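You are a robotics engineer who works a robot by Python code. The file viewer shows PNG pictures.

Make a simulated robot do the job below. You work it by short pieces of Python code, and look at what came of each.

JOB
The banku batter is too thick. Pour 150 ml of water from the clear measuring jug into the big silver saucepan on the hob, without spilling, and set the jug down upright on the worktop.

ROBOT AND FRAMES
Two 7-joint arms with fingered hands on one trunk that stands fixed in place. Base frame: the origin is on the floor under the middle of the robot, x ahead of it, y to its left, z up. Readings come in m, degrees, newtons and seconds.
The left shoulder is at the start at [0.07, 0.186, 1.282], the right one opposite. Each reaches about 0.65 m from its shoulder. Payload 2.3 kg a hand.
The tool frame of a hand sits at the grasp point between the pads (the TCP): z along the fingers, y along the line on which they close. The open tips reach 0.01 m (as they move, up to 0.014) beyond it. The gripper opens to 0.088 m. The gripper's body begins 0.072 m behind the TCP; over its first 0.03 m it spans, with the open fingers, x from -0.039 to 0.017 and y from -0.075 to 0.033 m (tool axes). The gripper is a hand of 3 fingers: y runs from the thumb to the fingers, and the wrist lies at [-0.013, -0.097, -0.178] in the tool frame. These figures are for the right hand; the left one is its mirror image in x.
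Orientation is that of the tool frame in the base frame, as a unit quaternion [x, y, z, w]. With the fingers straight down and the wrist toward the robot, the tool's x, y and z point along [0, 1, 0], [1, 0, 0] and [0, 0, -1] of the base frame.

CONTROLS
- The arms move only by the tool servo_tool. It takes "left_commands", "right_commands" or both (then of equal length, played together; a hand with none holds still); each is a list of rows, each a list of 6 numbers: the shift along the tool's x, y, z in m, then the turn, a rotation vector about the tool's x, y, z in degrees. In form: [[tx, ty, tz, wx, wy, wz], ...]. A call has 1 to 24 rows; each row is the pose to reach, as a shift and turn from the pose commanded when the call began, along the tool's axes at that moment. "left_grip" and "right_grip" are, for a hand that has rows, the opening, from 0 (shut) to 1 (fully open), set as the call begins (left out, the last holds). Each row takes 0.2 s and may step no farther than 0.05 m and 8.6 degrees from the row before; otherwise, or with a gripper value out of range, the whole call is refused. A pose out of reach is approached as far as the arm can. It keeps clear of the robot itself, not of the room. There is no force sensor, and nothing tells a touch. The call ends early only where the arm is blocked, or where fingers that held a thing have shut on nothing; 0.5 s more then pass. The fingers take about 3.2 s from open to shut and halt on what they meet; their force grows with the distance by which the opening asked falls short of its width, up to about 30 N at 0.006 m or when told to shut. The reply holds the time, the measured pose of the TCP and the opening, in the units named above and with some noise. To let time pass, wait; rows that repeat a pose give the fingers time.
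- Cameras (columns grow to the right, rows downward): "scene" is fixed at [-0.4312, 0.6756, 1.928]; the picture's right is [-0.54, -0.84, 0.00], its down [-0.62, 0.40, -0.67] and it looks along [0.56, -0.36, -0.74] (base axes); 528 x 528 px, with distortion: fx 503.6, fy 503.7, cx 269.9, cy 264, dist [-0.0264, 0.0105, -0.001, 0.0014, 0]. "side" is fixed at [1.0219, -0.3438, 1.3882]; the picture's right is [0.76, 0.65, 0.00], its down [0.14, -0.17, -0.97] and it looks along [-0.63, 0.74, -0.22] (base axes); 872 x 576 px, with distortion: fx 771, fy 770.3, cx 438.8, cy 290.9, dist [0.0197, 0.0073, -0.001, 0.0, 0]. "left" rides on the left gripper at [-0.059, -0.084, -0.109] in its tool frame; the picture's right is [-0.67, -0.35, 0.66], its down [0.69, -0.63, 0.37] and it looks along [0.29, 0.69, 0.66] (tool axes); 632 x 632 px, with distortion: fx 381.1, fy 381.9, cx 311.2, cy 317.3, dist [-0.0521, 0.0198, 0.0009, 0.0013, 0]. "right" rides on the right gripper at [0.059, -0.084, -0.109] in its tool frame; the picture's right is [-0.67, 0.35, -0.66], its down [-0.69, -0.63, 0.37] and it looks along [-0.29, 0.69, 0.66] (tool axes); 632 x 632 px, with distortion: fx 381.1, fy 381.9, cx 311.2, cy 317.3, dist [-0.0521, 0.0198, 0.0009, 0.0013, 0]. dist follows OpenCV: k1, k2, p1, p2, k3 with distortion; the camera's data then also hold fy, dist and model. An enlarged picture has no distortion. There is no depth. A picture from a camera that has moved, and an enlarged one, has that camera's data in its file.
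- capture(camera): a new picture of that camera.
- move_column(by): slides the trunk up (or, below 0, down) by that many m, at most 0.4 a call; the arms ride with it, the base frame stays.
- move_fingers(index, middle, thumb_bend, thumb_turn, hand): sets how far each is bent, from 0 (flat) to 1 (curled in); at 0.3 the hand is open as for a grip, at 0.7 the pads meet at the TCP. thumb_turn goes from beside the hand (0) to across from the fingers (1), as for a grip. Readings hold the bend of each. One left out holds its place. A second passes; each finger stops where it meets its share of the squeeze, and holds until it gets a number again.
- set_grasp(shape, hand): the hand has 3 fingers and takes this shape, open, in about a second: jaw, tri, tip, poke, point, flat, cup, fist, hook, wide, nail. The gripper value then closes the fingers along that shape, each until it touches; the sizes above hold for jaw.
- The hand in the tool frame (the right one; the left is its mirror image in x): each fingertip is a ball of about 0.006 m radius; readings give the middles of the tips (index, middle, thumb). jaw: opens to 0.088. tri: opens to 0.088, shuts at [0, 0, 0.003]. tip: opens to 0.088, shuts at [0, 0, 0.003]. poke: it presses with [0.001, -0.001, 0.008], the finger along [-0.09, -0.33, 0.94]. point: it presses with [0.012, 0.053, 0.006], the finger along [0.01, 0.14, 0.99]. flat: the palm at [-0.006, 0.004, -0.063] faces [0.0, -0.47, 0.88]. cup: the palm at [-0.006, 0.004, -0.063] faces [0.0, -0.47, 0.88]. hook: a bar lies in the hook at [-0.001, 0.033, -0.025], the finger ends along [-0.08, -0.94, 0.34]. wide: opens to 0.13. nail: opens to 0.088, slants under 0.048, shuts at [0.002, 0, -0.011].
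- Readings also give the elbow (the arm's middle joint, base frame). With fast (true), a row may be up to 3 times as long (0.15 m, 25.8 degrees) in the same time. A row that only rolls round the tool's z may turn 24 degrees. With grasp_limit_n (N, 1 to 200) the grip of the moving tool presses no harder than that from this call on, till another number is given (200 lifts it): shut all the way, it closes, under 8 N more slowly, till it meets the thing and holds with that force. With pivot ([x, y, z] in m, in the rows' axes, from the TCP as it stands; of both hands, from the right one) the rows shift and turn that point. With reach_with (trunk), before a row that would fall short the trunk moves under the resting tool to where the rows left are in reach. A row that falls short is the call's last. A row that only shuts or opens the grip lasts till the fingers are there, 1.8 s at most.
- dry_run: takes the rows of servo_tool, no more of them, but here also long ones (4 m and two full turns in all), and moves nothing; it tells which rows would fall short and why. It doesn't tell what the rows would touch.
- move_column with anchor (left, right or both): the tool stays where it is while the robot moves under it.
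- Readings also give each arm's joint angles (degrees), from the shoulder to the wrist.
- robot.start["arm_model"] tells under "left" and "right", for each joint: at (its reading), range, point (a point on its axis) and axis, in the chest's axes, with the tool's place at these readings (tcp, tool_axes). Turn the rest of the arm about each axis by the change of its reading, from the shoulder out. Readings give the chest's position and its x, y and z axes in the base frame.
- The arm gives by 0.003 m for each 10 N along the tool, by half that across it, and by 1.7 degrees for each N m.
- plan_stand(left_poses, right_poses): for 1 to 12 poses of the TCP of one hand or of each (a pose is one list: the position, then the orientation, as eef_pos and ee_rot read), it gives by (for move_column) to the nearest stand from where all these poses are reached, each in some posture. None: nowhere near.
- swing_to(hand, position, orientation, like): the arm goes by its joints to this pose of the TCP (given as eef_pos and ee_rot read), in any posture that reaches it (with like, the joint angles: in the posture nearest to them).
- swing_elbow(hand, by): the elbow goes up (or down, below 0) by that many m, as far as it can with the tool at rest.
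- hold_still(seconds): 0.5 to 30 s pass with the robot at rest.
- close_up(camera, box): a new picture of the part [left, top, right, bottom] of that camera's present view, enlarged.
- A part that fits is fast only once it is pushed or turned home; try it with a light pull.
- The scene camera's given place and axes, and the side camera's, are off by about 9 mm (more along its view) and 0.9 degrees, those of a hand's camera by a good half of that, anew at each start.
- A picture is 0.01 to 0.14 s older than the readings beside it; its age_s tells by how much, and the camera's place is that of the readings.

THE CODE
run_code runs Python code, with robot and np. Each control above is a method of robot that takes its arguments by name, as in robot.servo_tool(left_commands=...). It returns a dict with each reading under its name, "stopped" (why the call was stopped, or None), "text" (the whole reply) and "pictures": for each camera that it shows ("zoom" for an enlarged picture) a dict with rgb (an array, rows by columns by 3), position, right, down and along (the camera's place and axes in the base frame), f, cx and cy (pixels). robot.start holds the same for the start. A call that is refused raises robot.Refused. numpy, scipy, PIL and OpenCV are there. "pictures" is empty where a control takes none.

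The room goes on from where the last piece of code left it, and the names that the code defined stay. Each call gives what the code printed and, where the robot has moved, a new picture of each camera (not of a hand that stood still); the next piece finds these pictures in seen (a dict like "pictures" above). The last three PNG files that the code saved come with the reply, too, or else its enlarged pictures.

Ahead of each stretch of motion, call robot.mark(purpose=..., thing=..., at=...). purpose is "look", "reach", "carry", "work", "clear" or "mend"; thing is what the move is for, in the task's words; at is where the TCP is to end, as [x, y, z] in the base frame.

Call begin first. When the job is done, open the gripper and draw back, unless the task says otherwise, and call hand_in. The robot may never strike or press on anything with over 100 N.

Request:
begin()

```text
The code runs in /workdir/runs/start0.
t: 0.0
left_eef_pos: [0.3089, 0.3329, 1.3226]
left_ee_rot: [0.707, 0.707, 0.0, -0.001]
left_gripper_width: 0.0877
left_shape: jaw
left_bend: [0.3, 0.3, 0.3, 0.97]
left_fingertips: [[-0.005, 0.0488, 0.0018], [0.0088, 0.0506, 0.0025], [0.0006, -0.0502, 0.0008]]
left_joint angles: [154.3, -17.9, -82.7, 105.1, -115.3, 85.0, 95.6]
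left_elbow: [0.1688, 0.1355, 1.4833]
right_eef_pos: [0.346, -0.258, 1.3511]
right_ee_rot: [0.707, 0.707, 0.001, 0.0]
right_gripper_width: 0.0875
right_shape: jaw
right_bend: [0.3, 0.3, 0.3, 0.97]
right_fingertips: [[0.0046, 0.0492, 0.0014], [-0.0094, 0.0503, 0.003], [-0.0008, -0.0502, 0.0007]]
right_joint angles: [152.8, 63.4, 79.5, 101.7, 103.8, 100.0, -141.5]
right_elbow: [0.1317, -0.3806, 1.3906]
trunk travel left (down, up): [-0.84, 0.0]
chest position: [0.0032, -0.0022, 1.2825]
chest axes: [[1.0, 0.0, -0.0031], [0.0, 1.0, 0.0008], [0.0031, -0.0008, 1.0]]
at 0 s; pictures: scene, right, left, side
```

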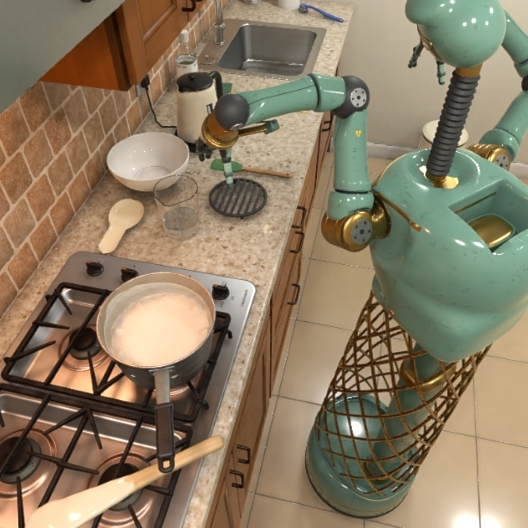

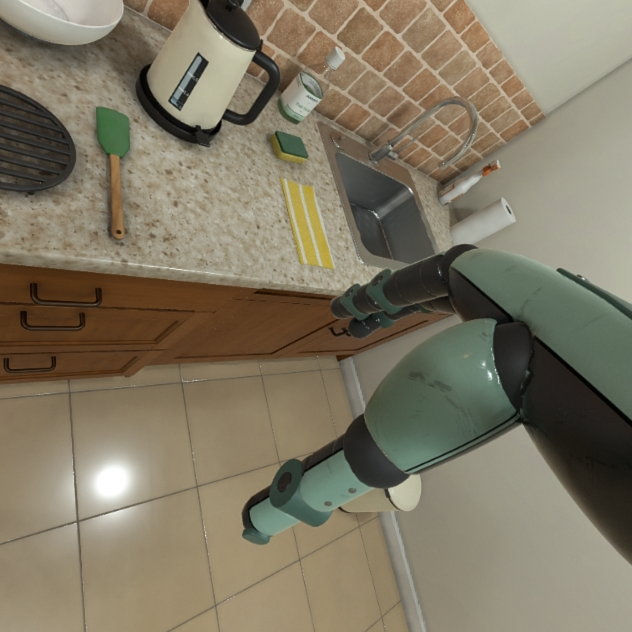

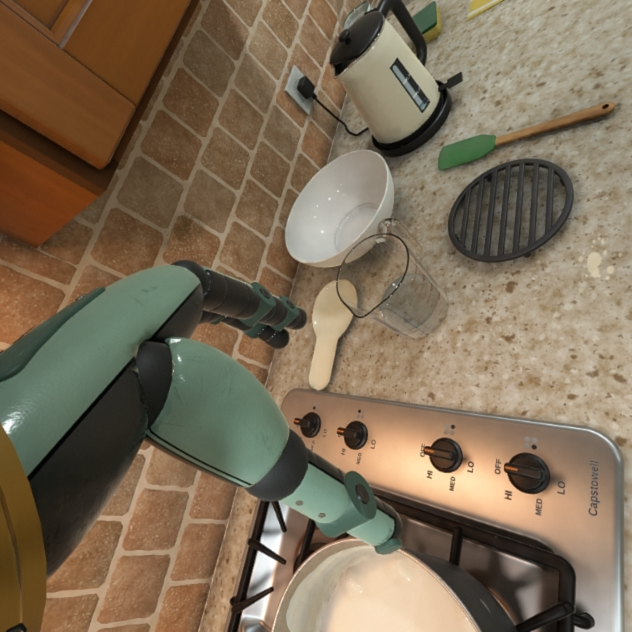

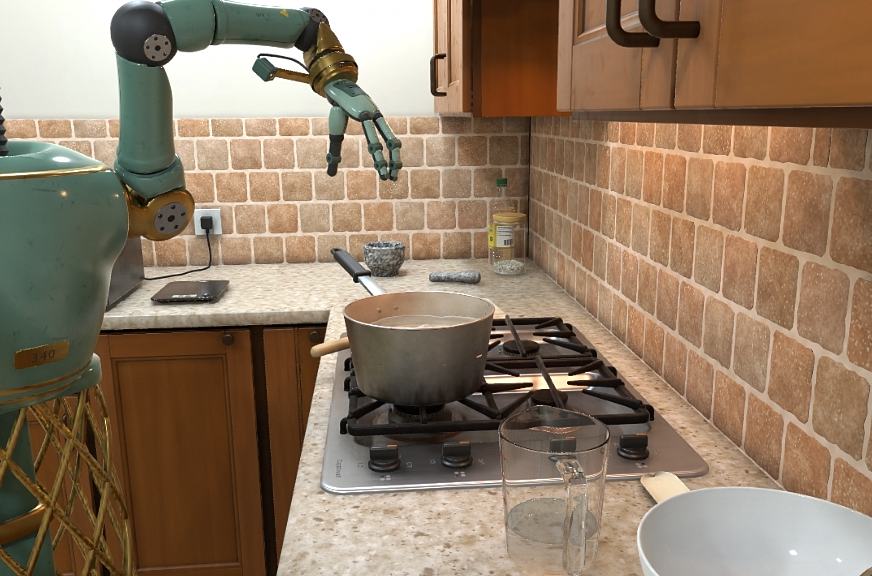

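```python
import json
from PIL import Image
print(robot.start.keys())
print(robot.start['arm_model'])
for k,v in robot.start['pictures'].items():
    print(k,{a:(b if a!='rgb' else b.shape) for a,b in v.items()})
r=robot.close_up(camera='side',box=[470,390,650,576]); Image.fromarray(r['pictures']['zoom']['rgb']).save('a.png'); zs=r['pictures']['zoom']
print({a:(b if a!='rgb' else b.shape) for a,b in zs.items()})
r=robot.close_up(camera='left',box=[320,205,460,345]); Image.fromarray(r['pictures']['zoom']['rgb']).save('b.png'); zl=r['pictures']['zoom']
r=robot.close_up(camera='scene',box=[135,160,225,250]); Image.fromarray(r['pictures']['zoom']['rgb']).save('c.png'); zc=r['pictures']['zoom']
```

```text
dict_keys(['stopped', 'text', 't', 'left_eef_pos', 'left_ee_rot', 'left_gripper_width', 'left_shape', 'left_bend', 'left_fingertips', 'left_joint angles', 'left_elbow', 'right_eef_pos', 'right_ee_rot', 'right_gripper_width', 'right_shape', 'right_bend', 'right_fingertips', 'right_joint angles', 'right_elbow', 'trunk travel left (down, up)', 'chest position', 'chest axes', 'pictures', 'arm_model'])
{'left': {'at': [154.3, -17.91, -82.74, 105.13, -115.34, 85.0, 95.6], 'range': [[-66.0, 170.0], [-23.0, 147.0], [-147.0, 147.0], [2.0, 144.0], [-164.0, 164.0], [-115.0, 115.0], [-172.0, 172.0]], 'point': [[0.066, 0.1333, -0.0002], [0.066, 0.187, -0.0002], [0.0942, 0.166, 0.0587], [0.1655, 0.1386, 0.2013], [0.1849, 0.2044, 0.221], [0.2036, 0.3468, 0.2193], [0.2369, 0.3468, 0.1755]], 'axis': [[0.0, -1.0, 0.0008], [-0.9024, 0.0004, 0.4309], [-0.41, 0.3068, -0.8589], [-0.8784, 0.1207, 0.4625], [-0.13, -0.9914, 0.0119], [-0.7917, 0.0966, -0.6033], [-0.606, 0.001, 0.7955]], 'slides': [False, False, False, False, False, False, False], 'tcp': [0.3014, 0.3339, 0.042], 'tool_axes': [[-0.0002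, 1.0, -0.0014], [1.0, 0.0002, 0.0053], [0.0053, -0.0014, -1.0]]}, 'right': {'at': [152.84, 63.37, 79.53, 101.72, 103.76, 99.99, -141.45], 'range': [[-66.0, 170.0], [-23.0, 147.0], [-147.0, 147.0], [2.0, 144.0], [-164.0, 164.0], [-115.0, 115.0], [-172.0, 172.0]], 'point': [[0.066, -0.1311, 0.0], [0.066, -0.1849, 0.0001], [0.08, -0.2462, 0.0275], [0.1255, -0.3792, 0.1078], [0.167, -0.3558, 0.1609], [0.2399, -0.2676, 0.2478], [0.2733, -0.2677, 0.204]], 'axis': [[0.0, -1.0, 0.0008], [0.8911, -0.0004, -0.4538], [0.2034, -0.8936, 0.4001], [-0.8026, 0.082, 0.5909], [0.5078, 0.6136, 0.6047], [-0.4949, 0.7823, -0.3782], [0.6063, -0.0008, -0.7952]], 'slides': [False, False, False, False, False, False, False], 'tcp': [0.3378, -0.2551, 0.0705], 'tool_axes': [[0.0008, 1.0, -0.0004], [1.0, -0.0008, 0.0056], [0.0056, -0.0004, -1.0]]}}
scene {'position': array([-0.4312,  0.6756,  1.928 ]), 'right': array([-0.5438, -0.8392,  0.    ]), 'down': array([-0.6243,  0.4045, -0.6683]), 'along': array([ 0.5609, -0.3634, -0.7439]), 'f': 503.6, 'cx': 269.9, 'cy': 264.0, 'fy': 503.7, 'dist': array([-0.0264,  0.0105, -0.001 ,  0.0014,  0.    ]), 'model': 'radial', 'age_s': 0.094, 'rgb': (528, 528, 3)}
right {'position': array([ 0.2609, -0.1981,  1.4602]), 'right': array([ 0.3475, -0.6713,  0.6547]), 'down': array([-0.6305, -0.6842, -0.3667]), 'along': array([ 0.6941, -0.2854, -0.661 ]), 'f': 381.1, 'cx': 311.2, 'cy': 317.3, 'fy': 381.9, 'dist': array([-0.0521,  0.0198,  0.0009,  0.0013,  0.    ]), 'model': 'radial', 'age_s': 0.097, 'rgb': (632, 632, 3)}
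left {'position': array([0.2258, 0.273 , 1.4316]), 'right': array([-0.3503, -0.6692, -0.6553]), 'down': array([-0.6297,  0.6861, -0.3642]), 'along': array([ 0.6934,  0.2852, -0.6618]), 'f': 381.1, 'cx': 311.2, 'cy': 317.3, 'fy': 381.9, 'dist': array([-0.0521,  0.0198,  0.0009,  0.0013,  0.    ]), 'model': 'radial', 'age_s': 0.08, 'rgb': (632, 632, 3)}
side {'position': array([ 1.0219, -0.3438,  1.3882]), 'right': array([0.7613, 0.6484, 0.    ]), 'down': array([ 0.1443, -0.1694, -0.9749]), 'along': array([-0.6322,  0.7422, -0.2225]), 'f': 771.0, 'cx': 438.8, 'cy': 290.9, 'fy': 770.3, 'dist': array([ 0.0197,  0.0073, -0.001 ,  0.    ,  0.    ]), 'model': 'radial', 'age_s': 0.078, 'rgb': (576, 872, 3)}
{'position': array([ 1.0219, -0.3438,  1.3882]), 'right': array([0.7613, 0.6484, 0.    ]), 'down': array([ 0.1443, -0.1694, -0.9749]), 'along': array([-0.6322,  0.7422, -0.2225]), 'f': 2394.5, 'cx': 60.2, 'cy': -307.8, 'age_s': 0.078, 'rgb': (577, 872, 3)}
at 0 s; pictures: a.png, b.png, c.png
```

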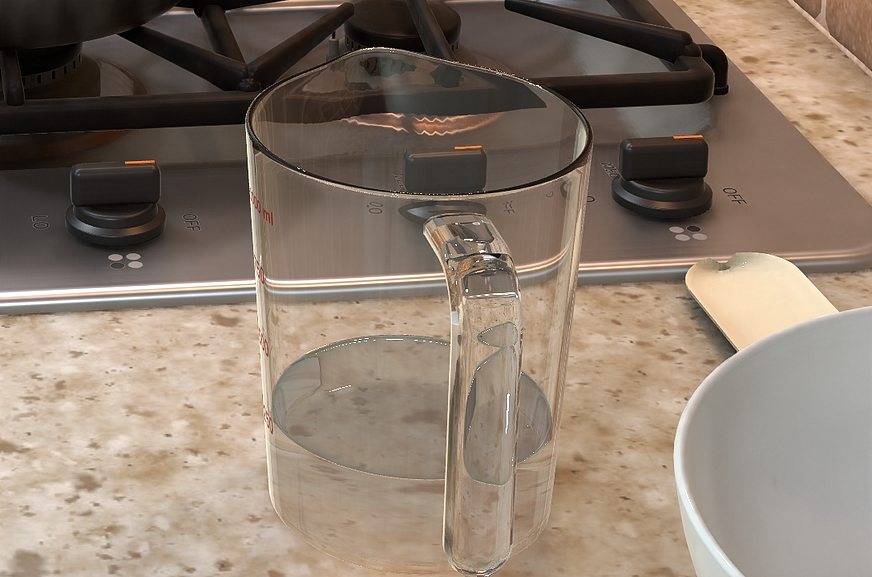

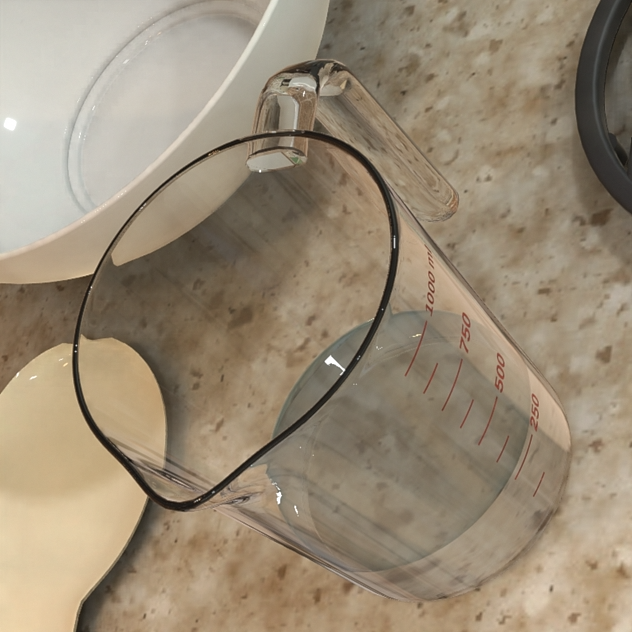

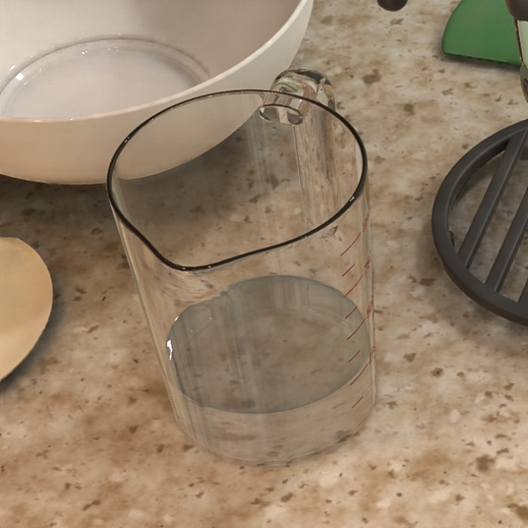

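```python
import cv2
from scipy.spatial.transform import Rotation as Rot
from scipy.optimize import least_squares
def camR(p): return np.array([p['right'],p['down'],p['along']])
def Kof(p): return np.array([[p['f'],0,p['cx']],[0,p.get('fy',p['f']),p['cy']],[0,0,1.]])
def ray(p,u,v):
    d=p.get('dist',None)
    n=cv2.undistortPoints(np.array([[[u,v]]],float),Kof(p),None if d is None else np.array(d,float))[0,0]
    r=camR(p).T@np.array([n[0],n[1],1.]); return r/np.linalg.norm(r)
def proj(p,P):
    P=np.atleast_2d(P).astype(float)
    c=(P-p['position'])@camR(p).T
    d=p.get('dist',None)
    uv,_=cv2.projectPoints(c,np.zeros(3),np.zeros(3),Kof(p),np.zeros(5) if d is None else np.array(d,float))
    return uv[:,0]
def tri(obs):
    A=np.zeros((3,3));b=np.zeros(3)
    for p,u,v in obs:
        r=ray(p,u,v);M=np.eye(3)-np.outer(r,r);A+=M;b+=M@p['position']
    X=np.linalg.solve(A,b)
    res=[np.linalg.norm(np.cross(X-p['position'],ray(p,u,v))) for p,u,v in obs]
    return X,np.round(res,4)
def onz(p,u,v,z):
    r=ray(p,u,v);return p['position']+r*(z-p['position'][2])/r[2]
np.set_printoptions(precision=4,suppress=True,linewidth=160)
S=robot.start['pictures']
print('spout',tri([(zs,378,49),(zl,180,509),(zc,185,269)]))
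print('handle root',tri([(zs,455,222),(zl,278,158),(zc,281,114)]))
print('handle end',tri([(zs,478,570),(zl,445,210)]))
for z in (zl,zc): print({a:(b if a!='rgb' else b.shape) for a,b in z.items()})
r=robot.close_up(camera='side',box=[320,240,520,430]); Image.fromarray(r['pictures']['zoom']['rgb']).save('a.png'); ps=r['pictures']['zoom']
r=robot.close_up(camera='scene',box=[80,255,240,415]); Image.fromarray(r['pictures']['zoom']['rgb']).save('b.png'); pc=r['pictures']['zoom']
r=robot.close_up(camera='left',box=[375,250,460,335]); Image.fromarray(r['pictures']['zoom']['rgb']).save('c.png'); zl2=r['pictures']['zoom']
```

```text
spout (array([0.556 , 0.3719, 1.0533]), array([0.0107, 0.003 , 0.0112]))
handle root (array([0.6447, 0.2817, 1.0423]), array([0.011 , 0.0031, 0.011 ]))
handle end (array([0.6745, 0.2618, 0.9387]), array([0.0069, 0.0069]))
{'position': array([0.2258, 0.273 , 1.4316]), 'right': array([-0.3503, -0.6692, -0.6553]), 'down': array([-0.6297,  0.6861, -0.3642]), 'along': array([ 0.6934,  0.2852, -0.6618]), 'f': 1701.6, 'cx': -39.5, 'cy': 507.0, 'age_s': 0.08, 'rgb': (632, 632, 3)}
{'position': array([-0.4312,  0.6756,  1.928 ]), 'right': array([-0.5438, -0.8392,  0.    ]), 'down': array([-0.6243,  0.4045, -0.6683]), 'along': array([ 0.5609, -0.3634, -0.7439]), 'f': 2940.3, 'cx': 790.5, 'cy': 609.2, 'age_s': 0.094, 'rgb': (528, 528, 3)}
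at 0 s; pictures: a.png, b.png, c.png
```

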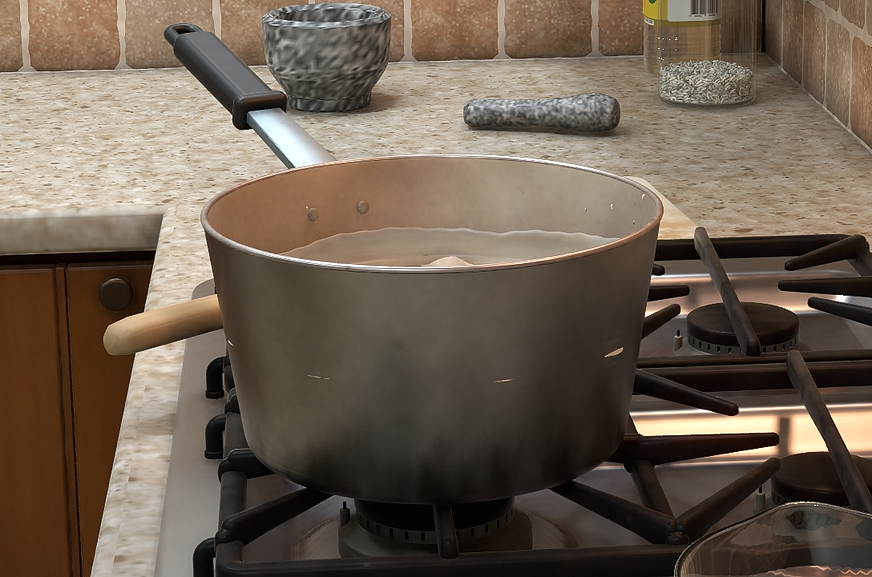

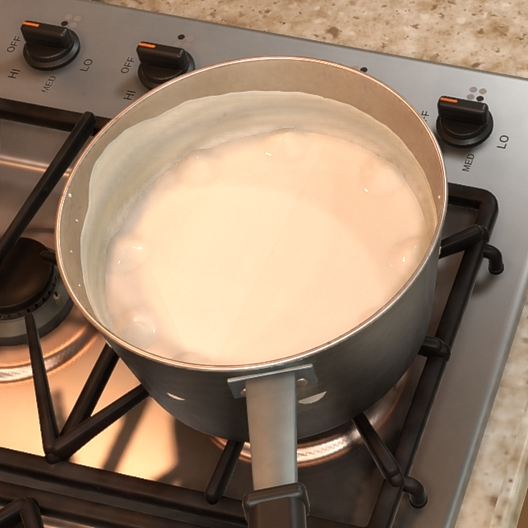

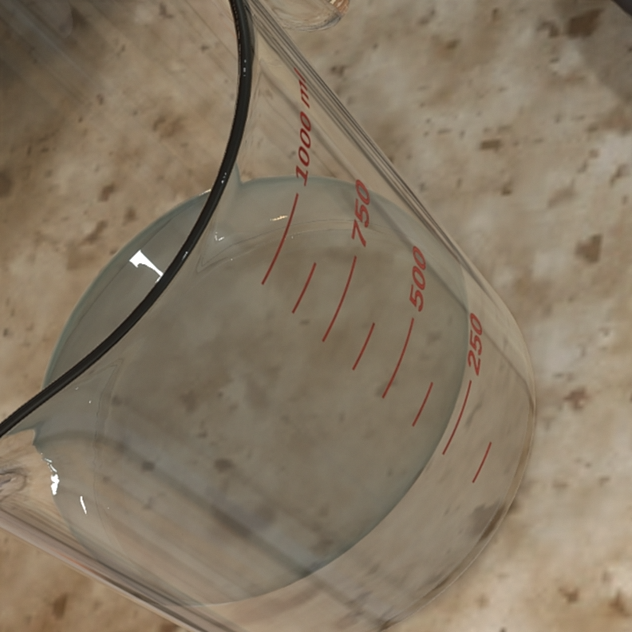

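```python
def zoom(cam,box):
    return robot.close_up(camera=cam,box=[int(b) for b in box])['pictures']['zoom']
def save(p,n): Image.fromarray(p['rgb'] if isinstance(p,dict) else p).save(n)
tiles={}
tiles['scene']=[zoom('scene',[x,y,x+110,y+110]) for x in (60,150,240) for y in (40,130,220)]
tiles['side']=[zoom('side',[x,y,x+240,y+159]) for x in (260,460,630) for y in (417,)]
tiles['left']=[zoom('left',[x,y,x+200,y+200]) for x in (260,432) for y in (0,150,300)]
tiles['right']=[zoom('right',[x,y,x+200,y+200]) for x in (0,170) for y in (0,120)]
X0,X1,Y0,Y1,RES=0.2,1.2,-0.3,0.8,0.001
def ortho(ts,z):
    xs=np.arange(X0,X1,RES);ys=np.arange(Y0,Y1,RES)
    G=np.stack(np.meshgrid(xs,ys,indexing='ij'),-1)
    P=np.concatenate([G,np.full(G.shape[:2]+(1,),z)],-1)
    out=np.zeros(G.shape[:2]+(3,),np.uint8)
    for p in ts:
        c=(P-p['position'])@camR(p).T
        u=(p['f']*c[...,0]/c[...,2]+p['cx']).astype(np.float32);v=(p['f']*c[...,1]/c[...,2]+p['cy']).astype(np.float32)
        h,w=p['rgb'].shape[:2]
        m=(c[...,2]>0)&(u>1)&(u<w-2)&(v>1)&(v<h-2)
        im=cv2.remap(cv2.GaussianBlur(p['rgb'],(0,0),0.7),u,v,cv2.INTER_LINEAR)
        out[m]=im[m]
    return out
O={k:ortho(t,0.90) for k,t in tiles.items()}
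save(np.vstack([np.hstack([O['scene'][::-1,::-1],O['side'][::-1,::-1]]),np.hstack([O['left'][::-1,::-1],O['right'][::-1,::-1]])]),'a.png')
```

```text
at 0 s; pictures: none, as the robot has not moved
```

View /workdir/runs/start0/a.png

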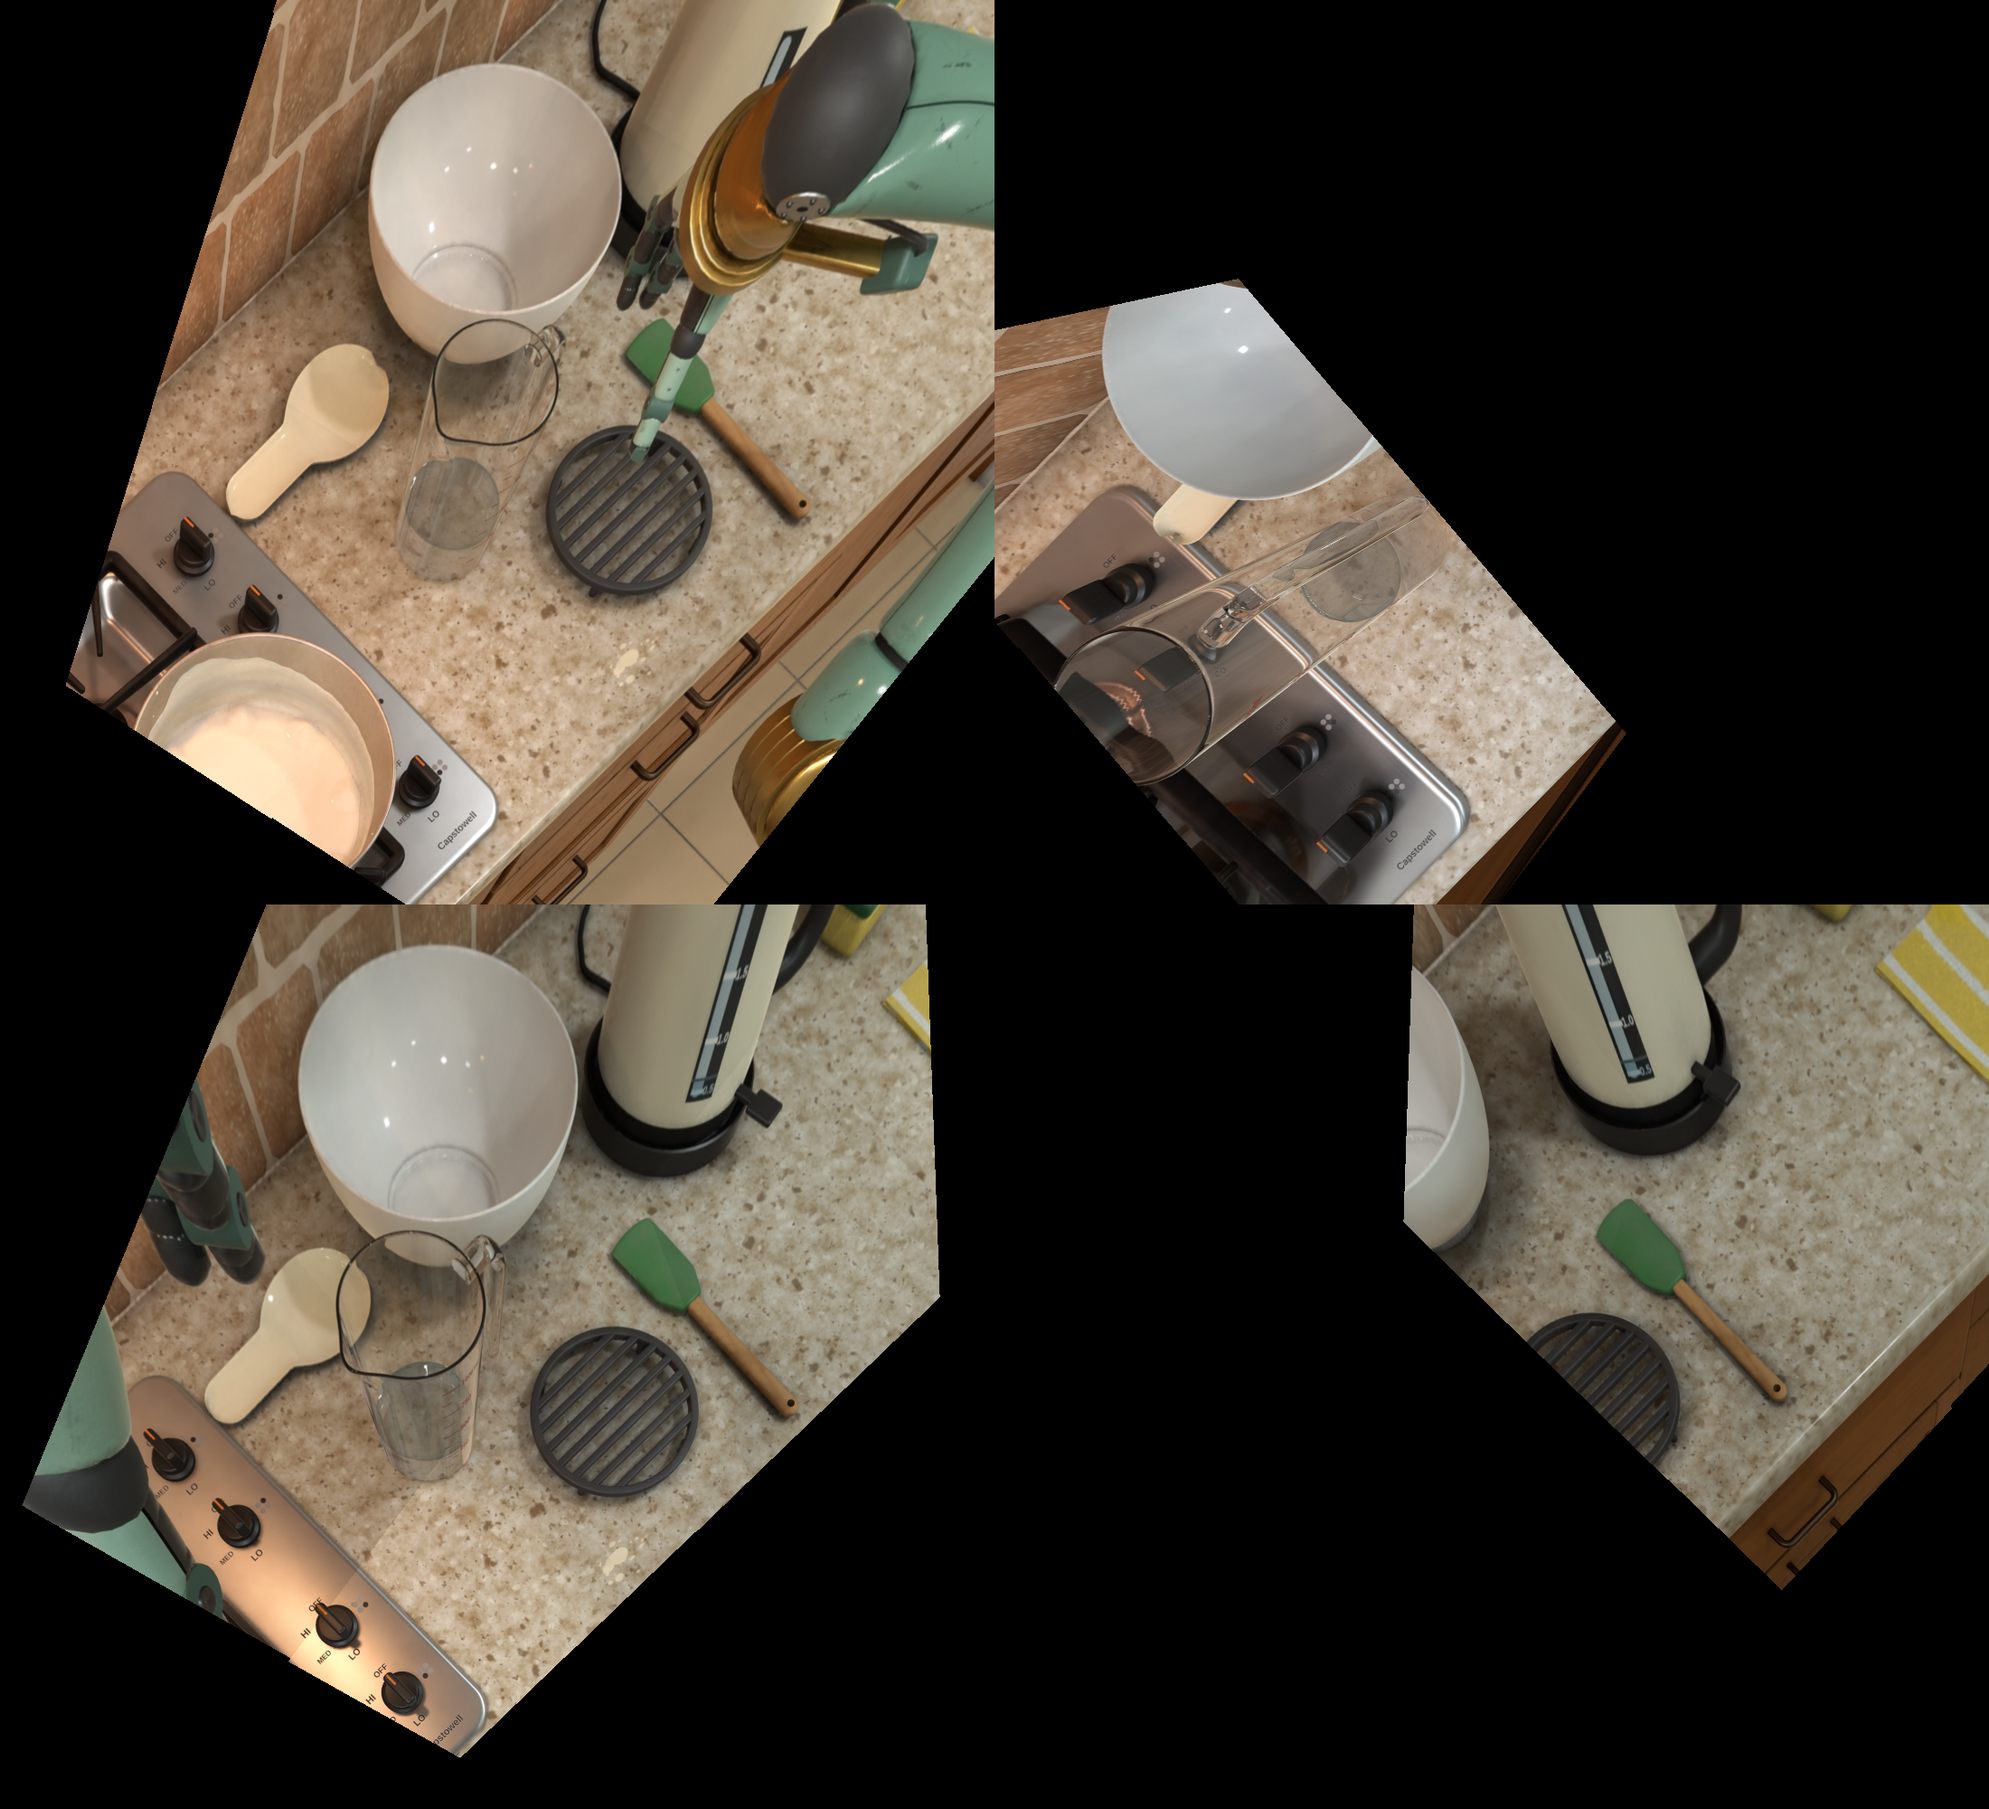

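```python
def hp(im):
    g=cv2.cvtColor(im,cv2.COLOR_RGB2GRAY).astype(np.float32)
    return cv2.GaussianBlur(g,(0,0),1.0)-cv2.GaussianBlur(g,(0,0),6)
H={k:hp(v) for k,v in O.items()}
def match(a,b,w=22,s=45,thr=0.72):
    out=[]
    A,B=H[a],H[b]
    for i in range(w+s,A.shape[0]-w-s,22):
        for j in range(w+s,A.shape[1]-w-s,22):
            if O[a][i-w-8:i+w+8,j-w-8:j+w+8].max(-1).min()<45: continue
            t=A[i-w:i+w+1,j-w:j+w+1]
            if t.std()>14 or t.std()<3: continue
            r=cv2.matchTemplate(B[i-w-s:i+w+s+1,j-w-s:j+w+s+1],t,cv2.TM_CCOEFF_NORMED)
            _,mx,_,(dj,di)=cv2.minMaxLoc(r)
            if mx<thr or not(0<di<2*s and 0<dj<2*s): continue
            r2=r.copy(); r2[max(0,di-5):di+6,max(0,dj-5):dj+6]=0
            if r2.max()>0.5: continue
            fi=0.5*(r[di-1,dj]-r[di+1,dj])/(r[di-1,dj]-2*r[di,dj]+r[di+1,dj]); fj=0.5*(r[di,dj-1]-r[di,dj+1])/(r[di,dj-1]-2*r[di,dj]+r[di,dj+1])
            out.append((X0+i*RES,Y0+j*RES,X0+(i+di+fi-s)*RES,Y0+(j+dj+fj-s)*RES,mx))
    return np.array(out)
M={}
for a,b in [('scene','left'),('scene','right'),('left','right'),('left','side'),('scene','side')]:
    M[a,b]=match(a,b); m=M[a,b]
    print(a,b,len(m), np.median(m[:,2:4]-m[:,:2],0) if len(m) else None, (m[:,2:4]-m[:,:2]).std(0) if len(m) else None)
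def tipsW(r,h):
    R=Rot.from_quat(r[h+'_ee_rot']); return np.array(r[h+'_eef_pos'])+R.apply(np.array(r[h+'_fingertips']))
TL=tipsW(robot.start,'left');TR=tipsW(robot.start,'right')
fs=zoom('side',[300,110,446,206]); fc=zoom('scene',[175,120,263,208]); fc2=zoom('scene',[385,10,473,98])
def mark(p,P,col=(255,0,0),r=None):
    im=p['rgb'].copy()
    for X,(u,v) in zip(np.atleast_2d(P),proj(p,P)):
        rr=3 if r is None else int(p['f']*r/np.linalg.norm(X-p['position']))
        cv2.circle(im,(int(round(u)),int(round(v))),rr,col,1)
    return im
save(mark(fs,TL,r=0.006),'a.png');save(mark(fc,TL,r=0.006),'b.png');save(mark(fc2,TR,r=0.006),'c.png')
print(proj(fs,TL),proj(fc,TL),proj(fc2,TR))
```

```text
scene left 236 [0.0061 0.0131] [0.0064 0.0074]
scene right 104 [0.0306 0.012 ] [0.0084 0.0074]
left right 150 [0.0247 0.0014] [0.0055 0.0035]
left side 63 [-0.0083  0.0176] [0.0091 0.0095]
scene side 69 [-0.0014  0.0288] [0.0089 0.0154]
[[482.4848 372.0034]
 [536.3415 372.073 ]
 [174.791  343.8481]] [[164.6824 192.0084]
 [126.1549 204.2396]
 [293.7133 349.1945]] [[117.5991 289.2583]
 [139.9824 283.3978]
 [302.8382 383.6467]]
at 0 s; pictures: a.png, b.png, c.png
```

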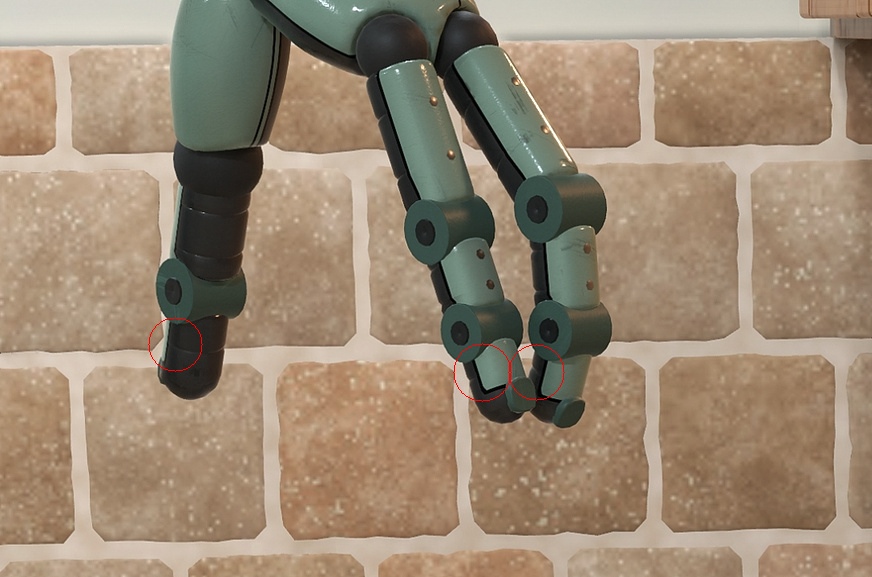

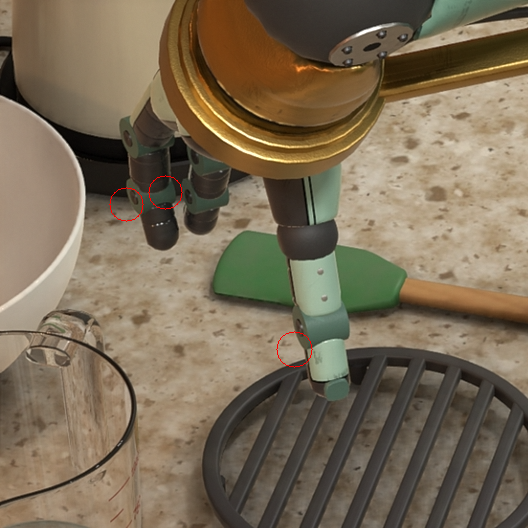

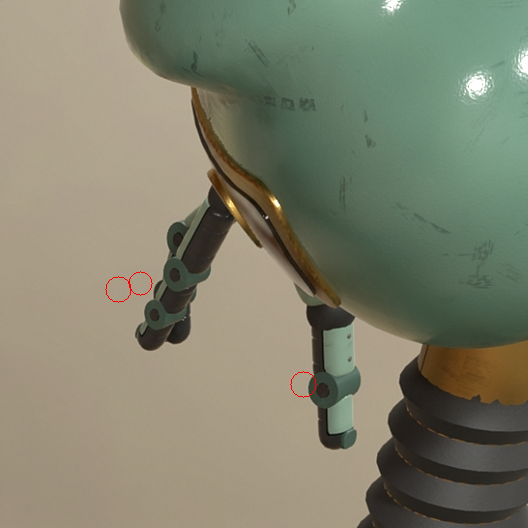

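```python
fl=zoom('left',[200,280,490,570]); fr=zoom('right',[180,270,470,560])
save(mark(fl,TL,r=0.006),'a.png');save(mark(fr,TR,r=0.006),'b.png')
print(proj(fl,TL),proj(fr,TR))
```

```text
[[196.3593  58.7984]
 [156.7072  96.8989]
 [385.8241 518.7279]] [[337.8157  74.4575]
 [373.9368 116.3182]
 [150.9103 528.3611]]
at 0 s; pictures: a.png, b.png
```

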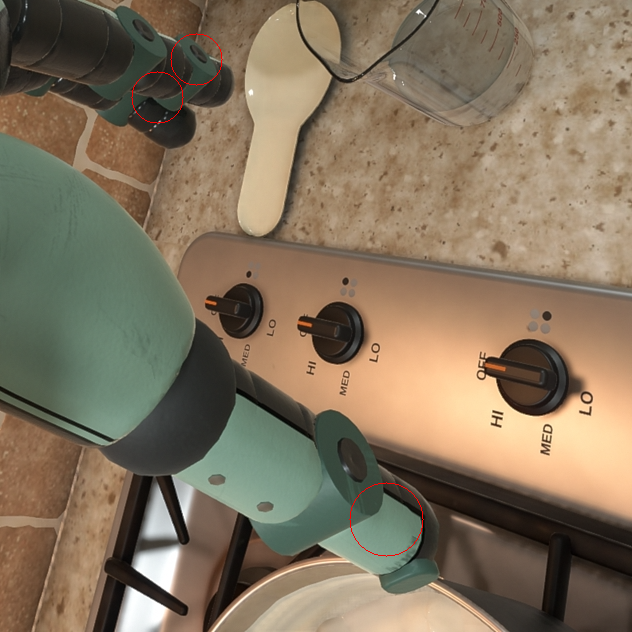

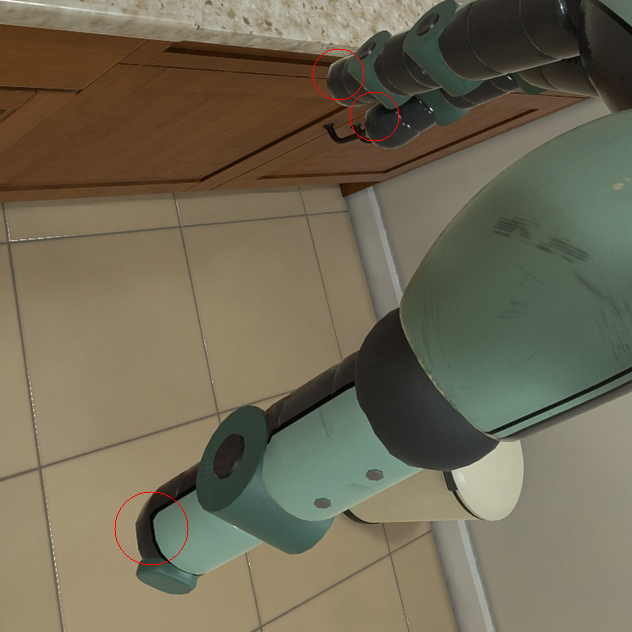

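```python
cams=['scene','side','left','right']
def corr(p,d):
    # d: shift in camera axes (3), rotvec in camera axes (3)
    q=dict(p); Rm=camR(p)
    q['position']=p['position']+Rm.T@d[:3]
    Rn=(Rm.T@Rot.from_rotvec(d[3:]).as_matrix()).T
    q['right'],q['down'],q['along']=Rn
    return q
tipobs=[('side',fs,TL,[(500,397),(555,397),(194,372)]),('scene',fc,TL,[(199,219),(162,234),(328,381)]),('scene',fc2,TR,[(151,338),(177,331),(333,436)]),
('left',fl,TL,[(208,83),(171,123),(402,545)]),('right',fr,TR,[(351,82),(389,124),(172,542)])]
def camdirs(c,xy):
    P=np.c_[xy,np.full(len(xy),0.90)]; d=(P-S[c]['position'])@camR(S[c]).T; return d
MD={k:(camdirs(k[0],m[:,:2]),camdirs(k[1],m[:,2:4])) for k,m in M.items()}
def resid(x,parts=False):
    D={c:x[6*i:6*i+6] for i,c in enumerate(cams)}; z=x[24]
    C={c:corr(S[c],D[c]) for c in cams}
    r1=[]
    for (a,b),(da,db) in MD.items():
        def hit(c,d):
            w=d@camR(C[c]); return C[c]['position'][:2]+w[:,:2]*((z-C[c]['position'][2])/w[:,2])[:,None]
        r1.append((hit(a,da)-hit(b,db)).ravel())
    r1=np.concatenate(r1)
    r2=[]
    for c,p,T,uv in tipobs:
        q=corr(p,D[c]); r2.append(((proj(q,T)-np.array(uv))/p['f']*np.linalg.norm(T-q['position'],axis=1)[:,None]).ravel())
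    r2=np.concatenate(r2)
    r3=np.concatenate([D[c]/(np.array([.006,.006,.009,.011,.011,.011])*(1 if c in('scene','side') else .55)) for c in cams])
    if parts: return r1,r2,r3
    s=r1/0.0006; s=np.sign(s)*np.sqrt(np.log1p(s*s))*0.7
    return np.concatenate([s,r2/0.001,r3])
x0=np.zeros(25);x0[24]=0.9
def rl(x):
    r1,r2,r3=resid(x,True); return np.concatenate([r1/0.002,r2/0.001,r3])
s=least_squares(rl,x0,loss='soft_l1',x_scale=0.01)
s=least_squares(resid,s.x,x_scale=0.01)
r1,r2,r3=resid(s.x,True)
print(s.x[:24].reshape(4,6),s.x[24]); print(np.median(abs(r1)),np.mean(abs(r1)>0.002),r2,r3)
print(np.sqrt(np.diag(np.linalg.inv(s.jac.T@s.jac))))
DC={c:s.x[6*i:6*i+6] for i,c in enumerate(cams)}; ZW=s.x[24]
Zs,Zl,Zc,Zl2=corr(zs,DC['side']),corr(zl,DC['left']),corr(zc,DC['scene']),corr(zl2,DC['left'])
print('spout',tri([(Zs,378,49),(Zl,180,509),(Zc,185,269)]))
print('handle root',tri([(Zs,455,222),(Zl,278,158),(Zc,281,114)]))
print('handle end',tri([(Zs,478,570),(Zl,445,210)]))
```

```text
[[-0.0025 -0.0055 -0.006   0.0048 -0.005  -0.0159]
 [-0.0055 -0.0047 -0.0129 -0.0024  0.0015  0.0112]
 [-0.0023 -0.0072 -0.0084 -0.0018 -0.005  -0.0119]
 [-0.0033 -0.0028 -0.0012 -0.0061  0.0034  0.0009]] 0.9122757454841605
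8.579247125090061e-05 0.028938906752411574 [-0.0002  0.     -0.0006 -0.0001 -0.0003 -0.0003  0.0004  0.0009 -0.     -0.0002 -0.0006 -0.0001  0.001  -0.0006 -0.0007  0.      0.0015 -0.001   0.001
  0.0014  0.0007  0.0002 -0.002  -0.0014 -0.0004 -0.     -0.001  -0.0002  0.0003 -0.0008] [-0.4084 -0.9203 -0.6717  0.4401 -0.4568 -1.4499 -0.9145 -0.7899 -1.434  -0.216   0.1392  1.0208 -0.7079 -2.1785 -1.6871 -0.292  -0.8273 -1.9632 -1.0093
 -0.8409 -0.2484 -1.0097  0.5663  0.1505]
[0.0015 0.0009 0.0016 0.0008 0.0012 0.0008 0.0019 0.0014 0.0017 0.0013 0.0018 0.0006 0.0005 0.0004 0.0005 0.0011 0.001  0.0008 0.0005 0.0006 0.001  0.0013
 0.0013 0.0008 0.0009]
spout (array([0.5614, 0.3722, 1.0573]), array([0.0014, 0.0007, 0.0011]))
handle root (array([0.6514, 0.2816, 1.0471]), array([0.0003, 0.0007, 0.0004]))
handle end (array([0.6784, 0.2547, 0.9431]), array([0.0012, 0.0012]))
at 0 s; pictures: none, as the robot has not moved
```

```python
def Z(cam,box): return corr(zoom(cam,box),DC[cam])
def fitcircle(obs,x0):
    def f(x):
        return [np.linalg.norm(onz(p,u,v,x[2])[:2]-x[:2])-x[3] for p,pts in obs for u,v in pts]
    s=least_squares(f,x0); return s.x,np.round(s.fun*1000,1)
rim=fitcircle([(Zs,[(249,125),(262,150),(300,172),(360,188),(430,195),(500,191),(560,174),(586,152),(590,130),(575,106),(540,86)]),
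 (Zl,[(76,355),(86,295),(120,232),(175,178),(240,142),(300,133),(350,152),(385,195),(395,245),(385,305),(355,362)]),
 (Zc,[(110,180),(125,143),(170,108),(230,92),(290,96),(340,118),(364,155),(358,195),(325,225)])],[0.61,0.32,1.06,0.058]); print(rim)
wat=fitcircle([(Zs,[(272,405),(285,372),(330,345),(400,335),(290,440),(340,467),(410,478),(552,420),(540,445)]),
 (Zl2,[(47,378),(75,305),(130,240),(190,200),(300,177),(400,200),(470,320),(455,410),(410,490),(340,560),(260,595)]),
 (Zc,[(168,345),(185,310),(275,275),(330,287),(366,325),(355,375),(310,404),(250,413),(195,402)])],[0.61,0.32,0.95,0.05]); print(wat)
Ps,Pc=corr(ps,DC['side']),corr(pc,DC['scene'])
pan=fitcircle([(Ps,[(203,217),(225,193),(300,167),(430,156),(560,165),(640,186),(661,208),(640,235),(560,260),(430,270),(300,262),(225,241)]),
 (Pc,[(57,235),(80,160),(150,90),(280,58),(380,85),(440,160),(443,220),(400,295),(320,348),(210,368),(120,342),(70,290)])],[0.3,0.55,1.1,0.11]); print(pan)
j1=Z('side',[482,395,628,491]); j2=Z('side',[482,480,628,576])
save(j1,'a.png');save(j2,'b.png')
j3=Z('left',[325,215,430,320]); save(j3,'c.png')
```

```text
(array([0.6111, 0.3224, 1.0577, 0.0593]), array([-0.5,  0.7,  0.5, -0.5, -0.6, -0.1,  0.7,  0.5,  0.4,  0.9,  0.2, -0.9,  0.3,  0.4, -0.5, -0.2,  0.1, -0.5, -0.2,  0.1,  0.4, -0.3, -1. , -0.8,  0.4,
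        0.5, -0.3, -0.2, -0.1,  1.1, -0.3]))
(array([0.6111, 0.3221, 0.9491, 0.0506]), array([-1. , -1.6, -0.5,  0.9,  0.5,  0.5, -1.3,  0. , -0.1,  0.2,  1.6,  1.5,  0.9, -0.9,  0.4,  1.4,  0.9,  0.5,  1.1,  0.4, -2.3, -1. ,  0. , -1. , -1. ,
        0.4, -0.3, -1.1,  0.7]))
(array([0.2191, 0.5431, 1.0883, 0.1215]), array([-0.2, -0.8,  3.9,  1.1, -2.2, -0.2, -0.2,  1. ,  2.5, -0.2,  0.1, -0.1, -0.6, -0.5,  1.8, -1.2, -1.9, -1. ,  0.7,  0.2, -0.8, -0.5, -0.4, -0.4]))
at 0 s; pictures: a.png, b.png, c.png
```

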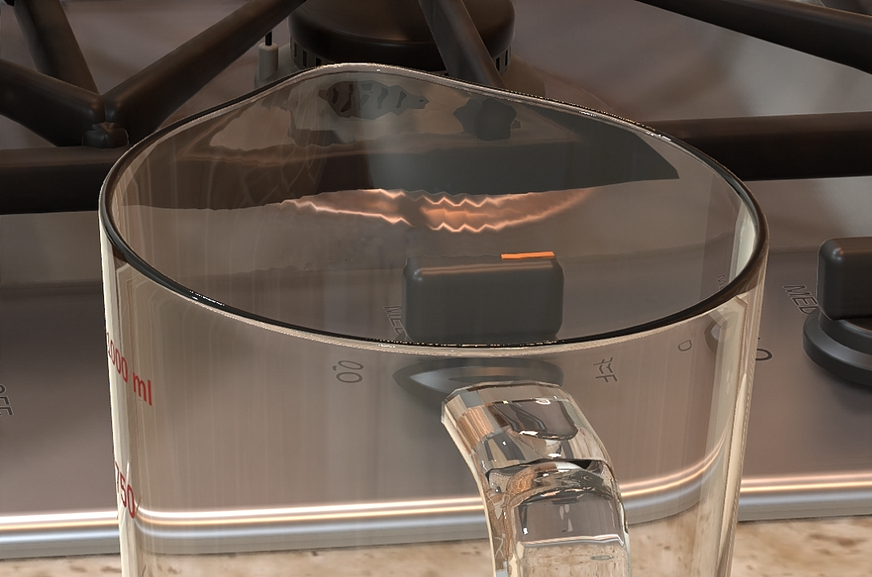

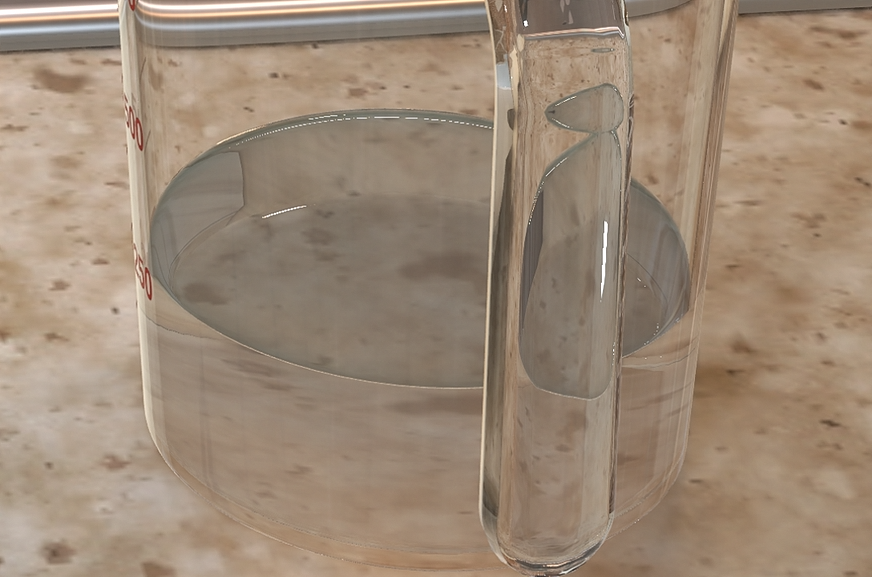

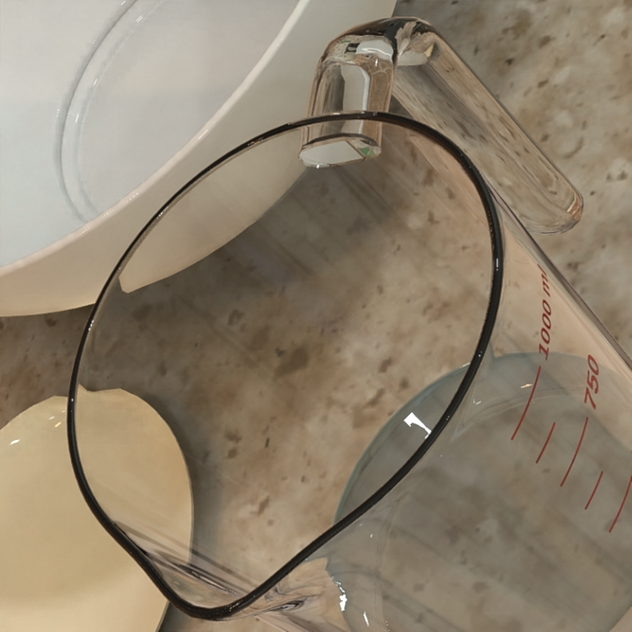

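```python
JC=np.array([0.6111,0.3223])
def sil(p,u,v,c=JC):
    r=ray(p,u,v);o=p['position']; t=((c-o[:2])@r[:2])/(r[:2]@r[:2]); X=o+t*r
    return round(float(np.linalg.norm(X[:2]-c)),4),round(float(X[2]),4)
for p,pts in [(j1,[(99,215),(122,570),(769,250),(733,570)]),(j2,[(120,0),(144,400),(738,0),(686,450)]),(Zl2,[(270,20),(480,285),(522,350),(5,525),(170,617)]),(Zc,[(113,220),(168,400),(370,210),(376,390)])]:
    print([sil(p,*q) for q in pts])
def oncone(p,u,v,rf,near=True):
    r=ray(p,u,v);o=p['position']; t0=((JC-o[:2])@r[:2])/(r[:2]@r[:2])
    from scipy.optimize import brentq
    f=lambda t: np.linalg.norm((o+t*r)[:2]-JC)-rf((o+t*r)[2])
    t=brentq(f,t0-0.3,t0) if near else brentq(f,t0,t0+0.3)
    X=o+t*r; return X[2]-ZW,np.degrees(np.arctan2(X[1]-JC[1],X[0]-JC[0]))%360
m1=Z('left',[395,275,455,335]); save(m1,'a.png')
m2=Z('scene',[170,195,215,240]); save(m2,'b.png')
print(m1['f'],m2['f'],Zl2['f'])
```

```text
[(0.0598, 1.0552), (0.055, 0.984), (0.0609, 1.0551), (0.0569, 0.9918)]
[(0.0555, 0.9968), (0.0503, 0.914), (0.0572, 1.0044), (0.0511, 0.912)]
[(0.0577, 1.0262), (0.0498, 0.9164), (0.0461, 0.8869), (0.0537, 0.9866), (0.0502, 0.9212)]
[(0.06, 1.0419), (0.0521, 0.9239), (0.0586, 1.0259), (0.0502, 0.909)]
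3960.4 5891.5 2797.3
at 0 s; pictures: a.png, b.png
```

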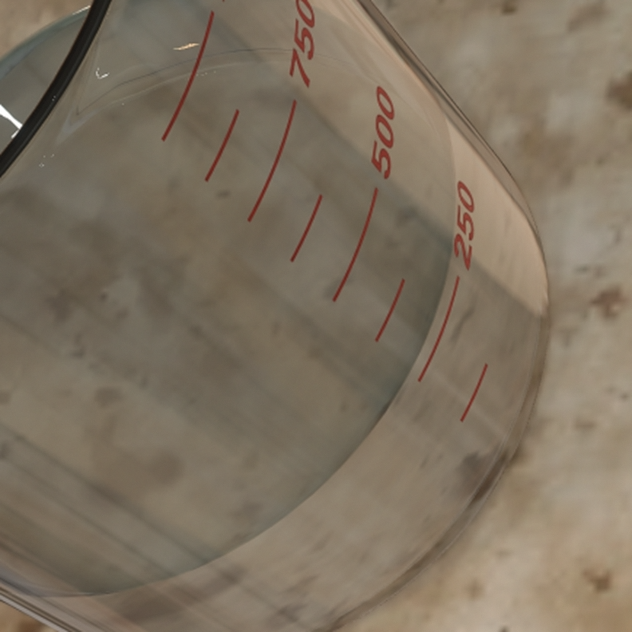

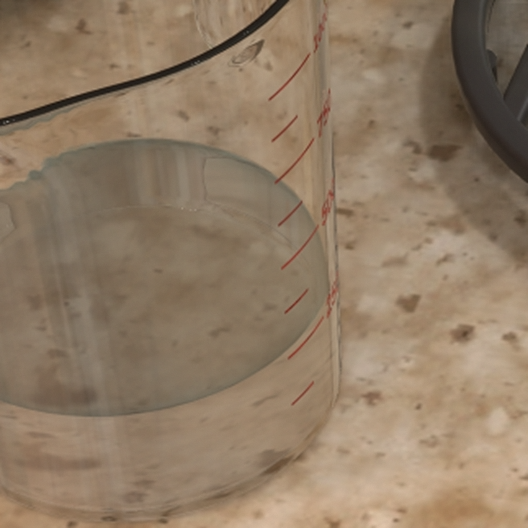

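```python
Ro=lambda z: 0.0505+(z-ZW)*(0.0605-0.0505)/0.1455
mk={1000:[(213,13),(164,139)],875:[(237,111),(207,180)],750:[(295,101),(250,221)],625:[(320,196),(292,261)],500:[(376,189),(335,300)],375:[(403,280),(377,341)],250:[(458,277),(420,380)],125:[(486,365),(462,421)]}
hs={}
for k,pts in mk.items():
    o=[oncone(m1,u,v,lambda z:Ro(z)+0.0002) for u,v in pts]; hs[k]=np.mean([a[0] for a in o]); print(k,np.round(o,4).tolist())
V=np.array(sorted(hs));h=np.array([hs[k] for k in V])
print('r from marks',np.sqrt(125e-6/np.diff(h)/np.pi), Ro(ZW+(h[1:]+h[:-1])/2))
kk=0.01/0.1455
def vol(hh,r0,h0): 
    r=r0+kk*(hh-h0); return np.pi*(hh-h0)/3*(r0*r0+r0*r+r*r)*1e6
s=least_squares(lambda x:vol(h,*x)-V,[0.048,0.003]);print(s.x,s.fun); R0,H0=s.x
Ri=lambda z:R0+kk*(z-ZW-H0)
for p,pts in [(m1,[(446,262),(420,345),(385,408),(320,490),(230,556)]),(m2,[(290,345),(240,383),(170,408),(90,416),(20,408)]),(j2,[(200,325),(270,357),(350,378),(450,387),(650,344)])]:
    o=np.array([oncone(p,u,v,Ri)[0] for u,v in pts]); print(o,vol(o,R0,H0))
for p,pts in [(m2,[(130,139),(220,152)]),(j2,[(300,115),(380,109),(460,114)])]:
    o=np.array([oncone(p,u,v,Ri,False)[0] for u,v in pts]); print('far',o,vol(o,R0,H0))
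```

```text
1000 [[0.1222, 221.8357], [0.1224, 204.2974]]
875 [[0.1095, 214.0928], [0.1093, 204.268]]
750 [[0.0957, 221.9396], [0.0956, 204.2366]]
625 [[0.082, 214.1045], [0.0818, 204.2085]]
500 [[0.0675, 221.9212], [0.0674, 204.3885]]
375 [[0.0526, 214.2379], [0.0524, 204.2519]]
250 [[0.0367, 222.0491], [0.0367, 204.4483]]
125 [[0.0206, 214.264], [0.0205, 204.3026]]
r from marks [0.0496 0.0502 0.0516 0.0524 0.0538 0.0539 0.0554] [0.0525 0.0536 0.0546 0.0556 0.0566 0.0575 0.0585]
[0.0476 0.0033] [ 0.872  -0.714   0.1761 -0.3932  0.2525 -1.4283  0.8806  0.3544]
[0.0343 0.0352 0.0356 0.0346 0.0336] [230.6787 237.677  240.5093 232.5961 225.0979]
[0.0357 0.0359 0.0367 0.037  0.036 ] [241.6533 243.2951 249.2059 251.3529 243.4157]
[0.0351 0.0364 0.0368 0.0369 0.0343] [236.6933 246.7275 249.7356 250.5915 230.627 ]
far [0.0374 0.0367] [254.5817 248.9041]
far [0.0378 0.0376 0.0377] [258.2151 256.1315 256.7854]
at 0 s; pictures: none, as the robot has not moved
```

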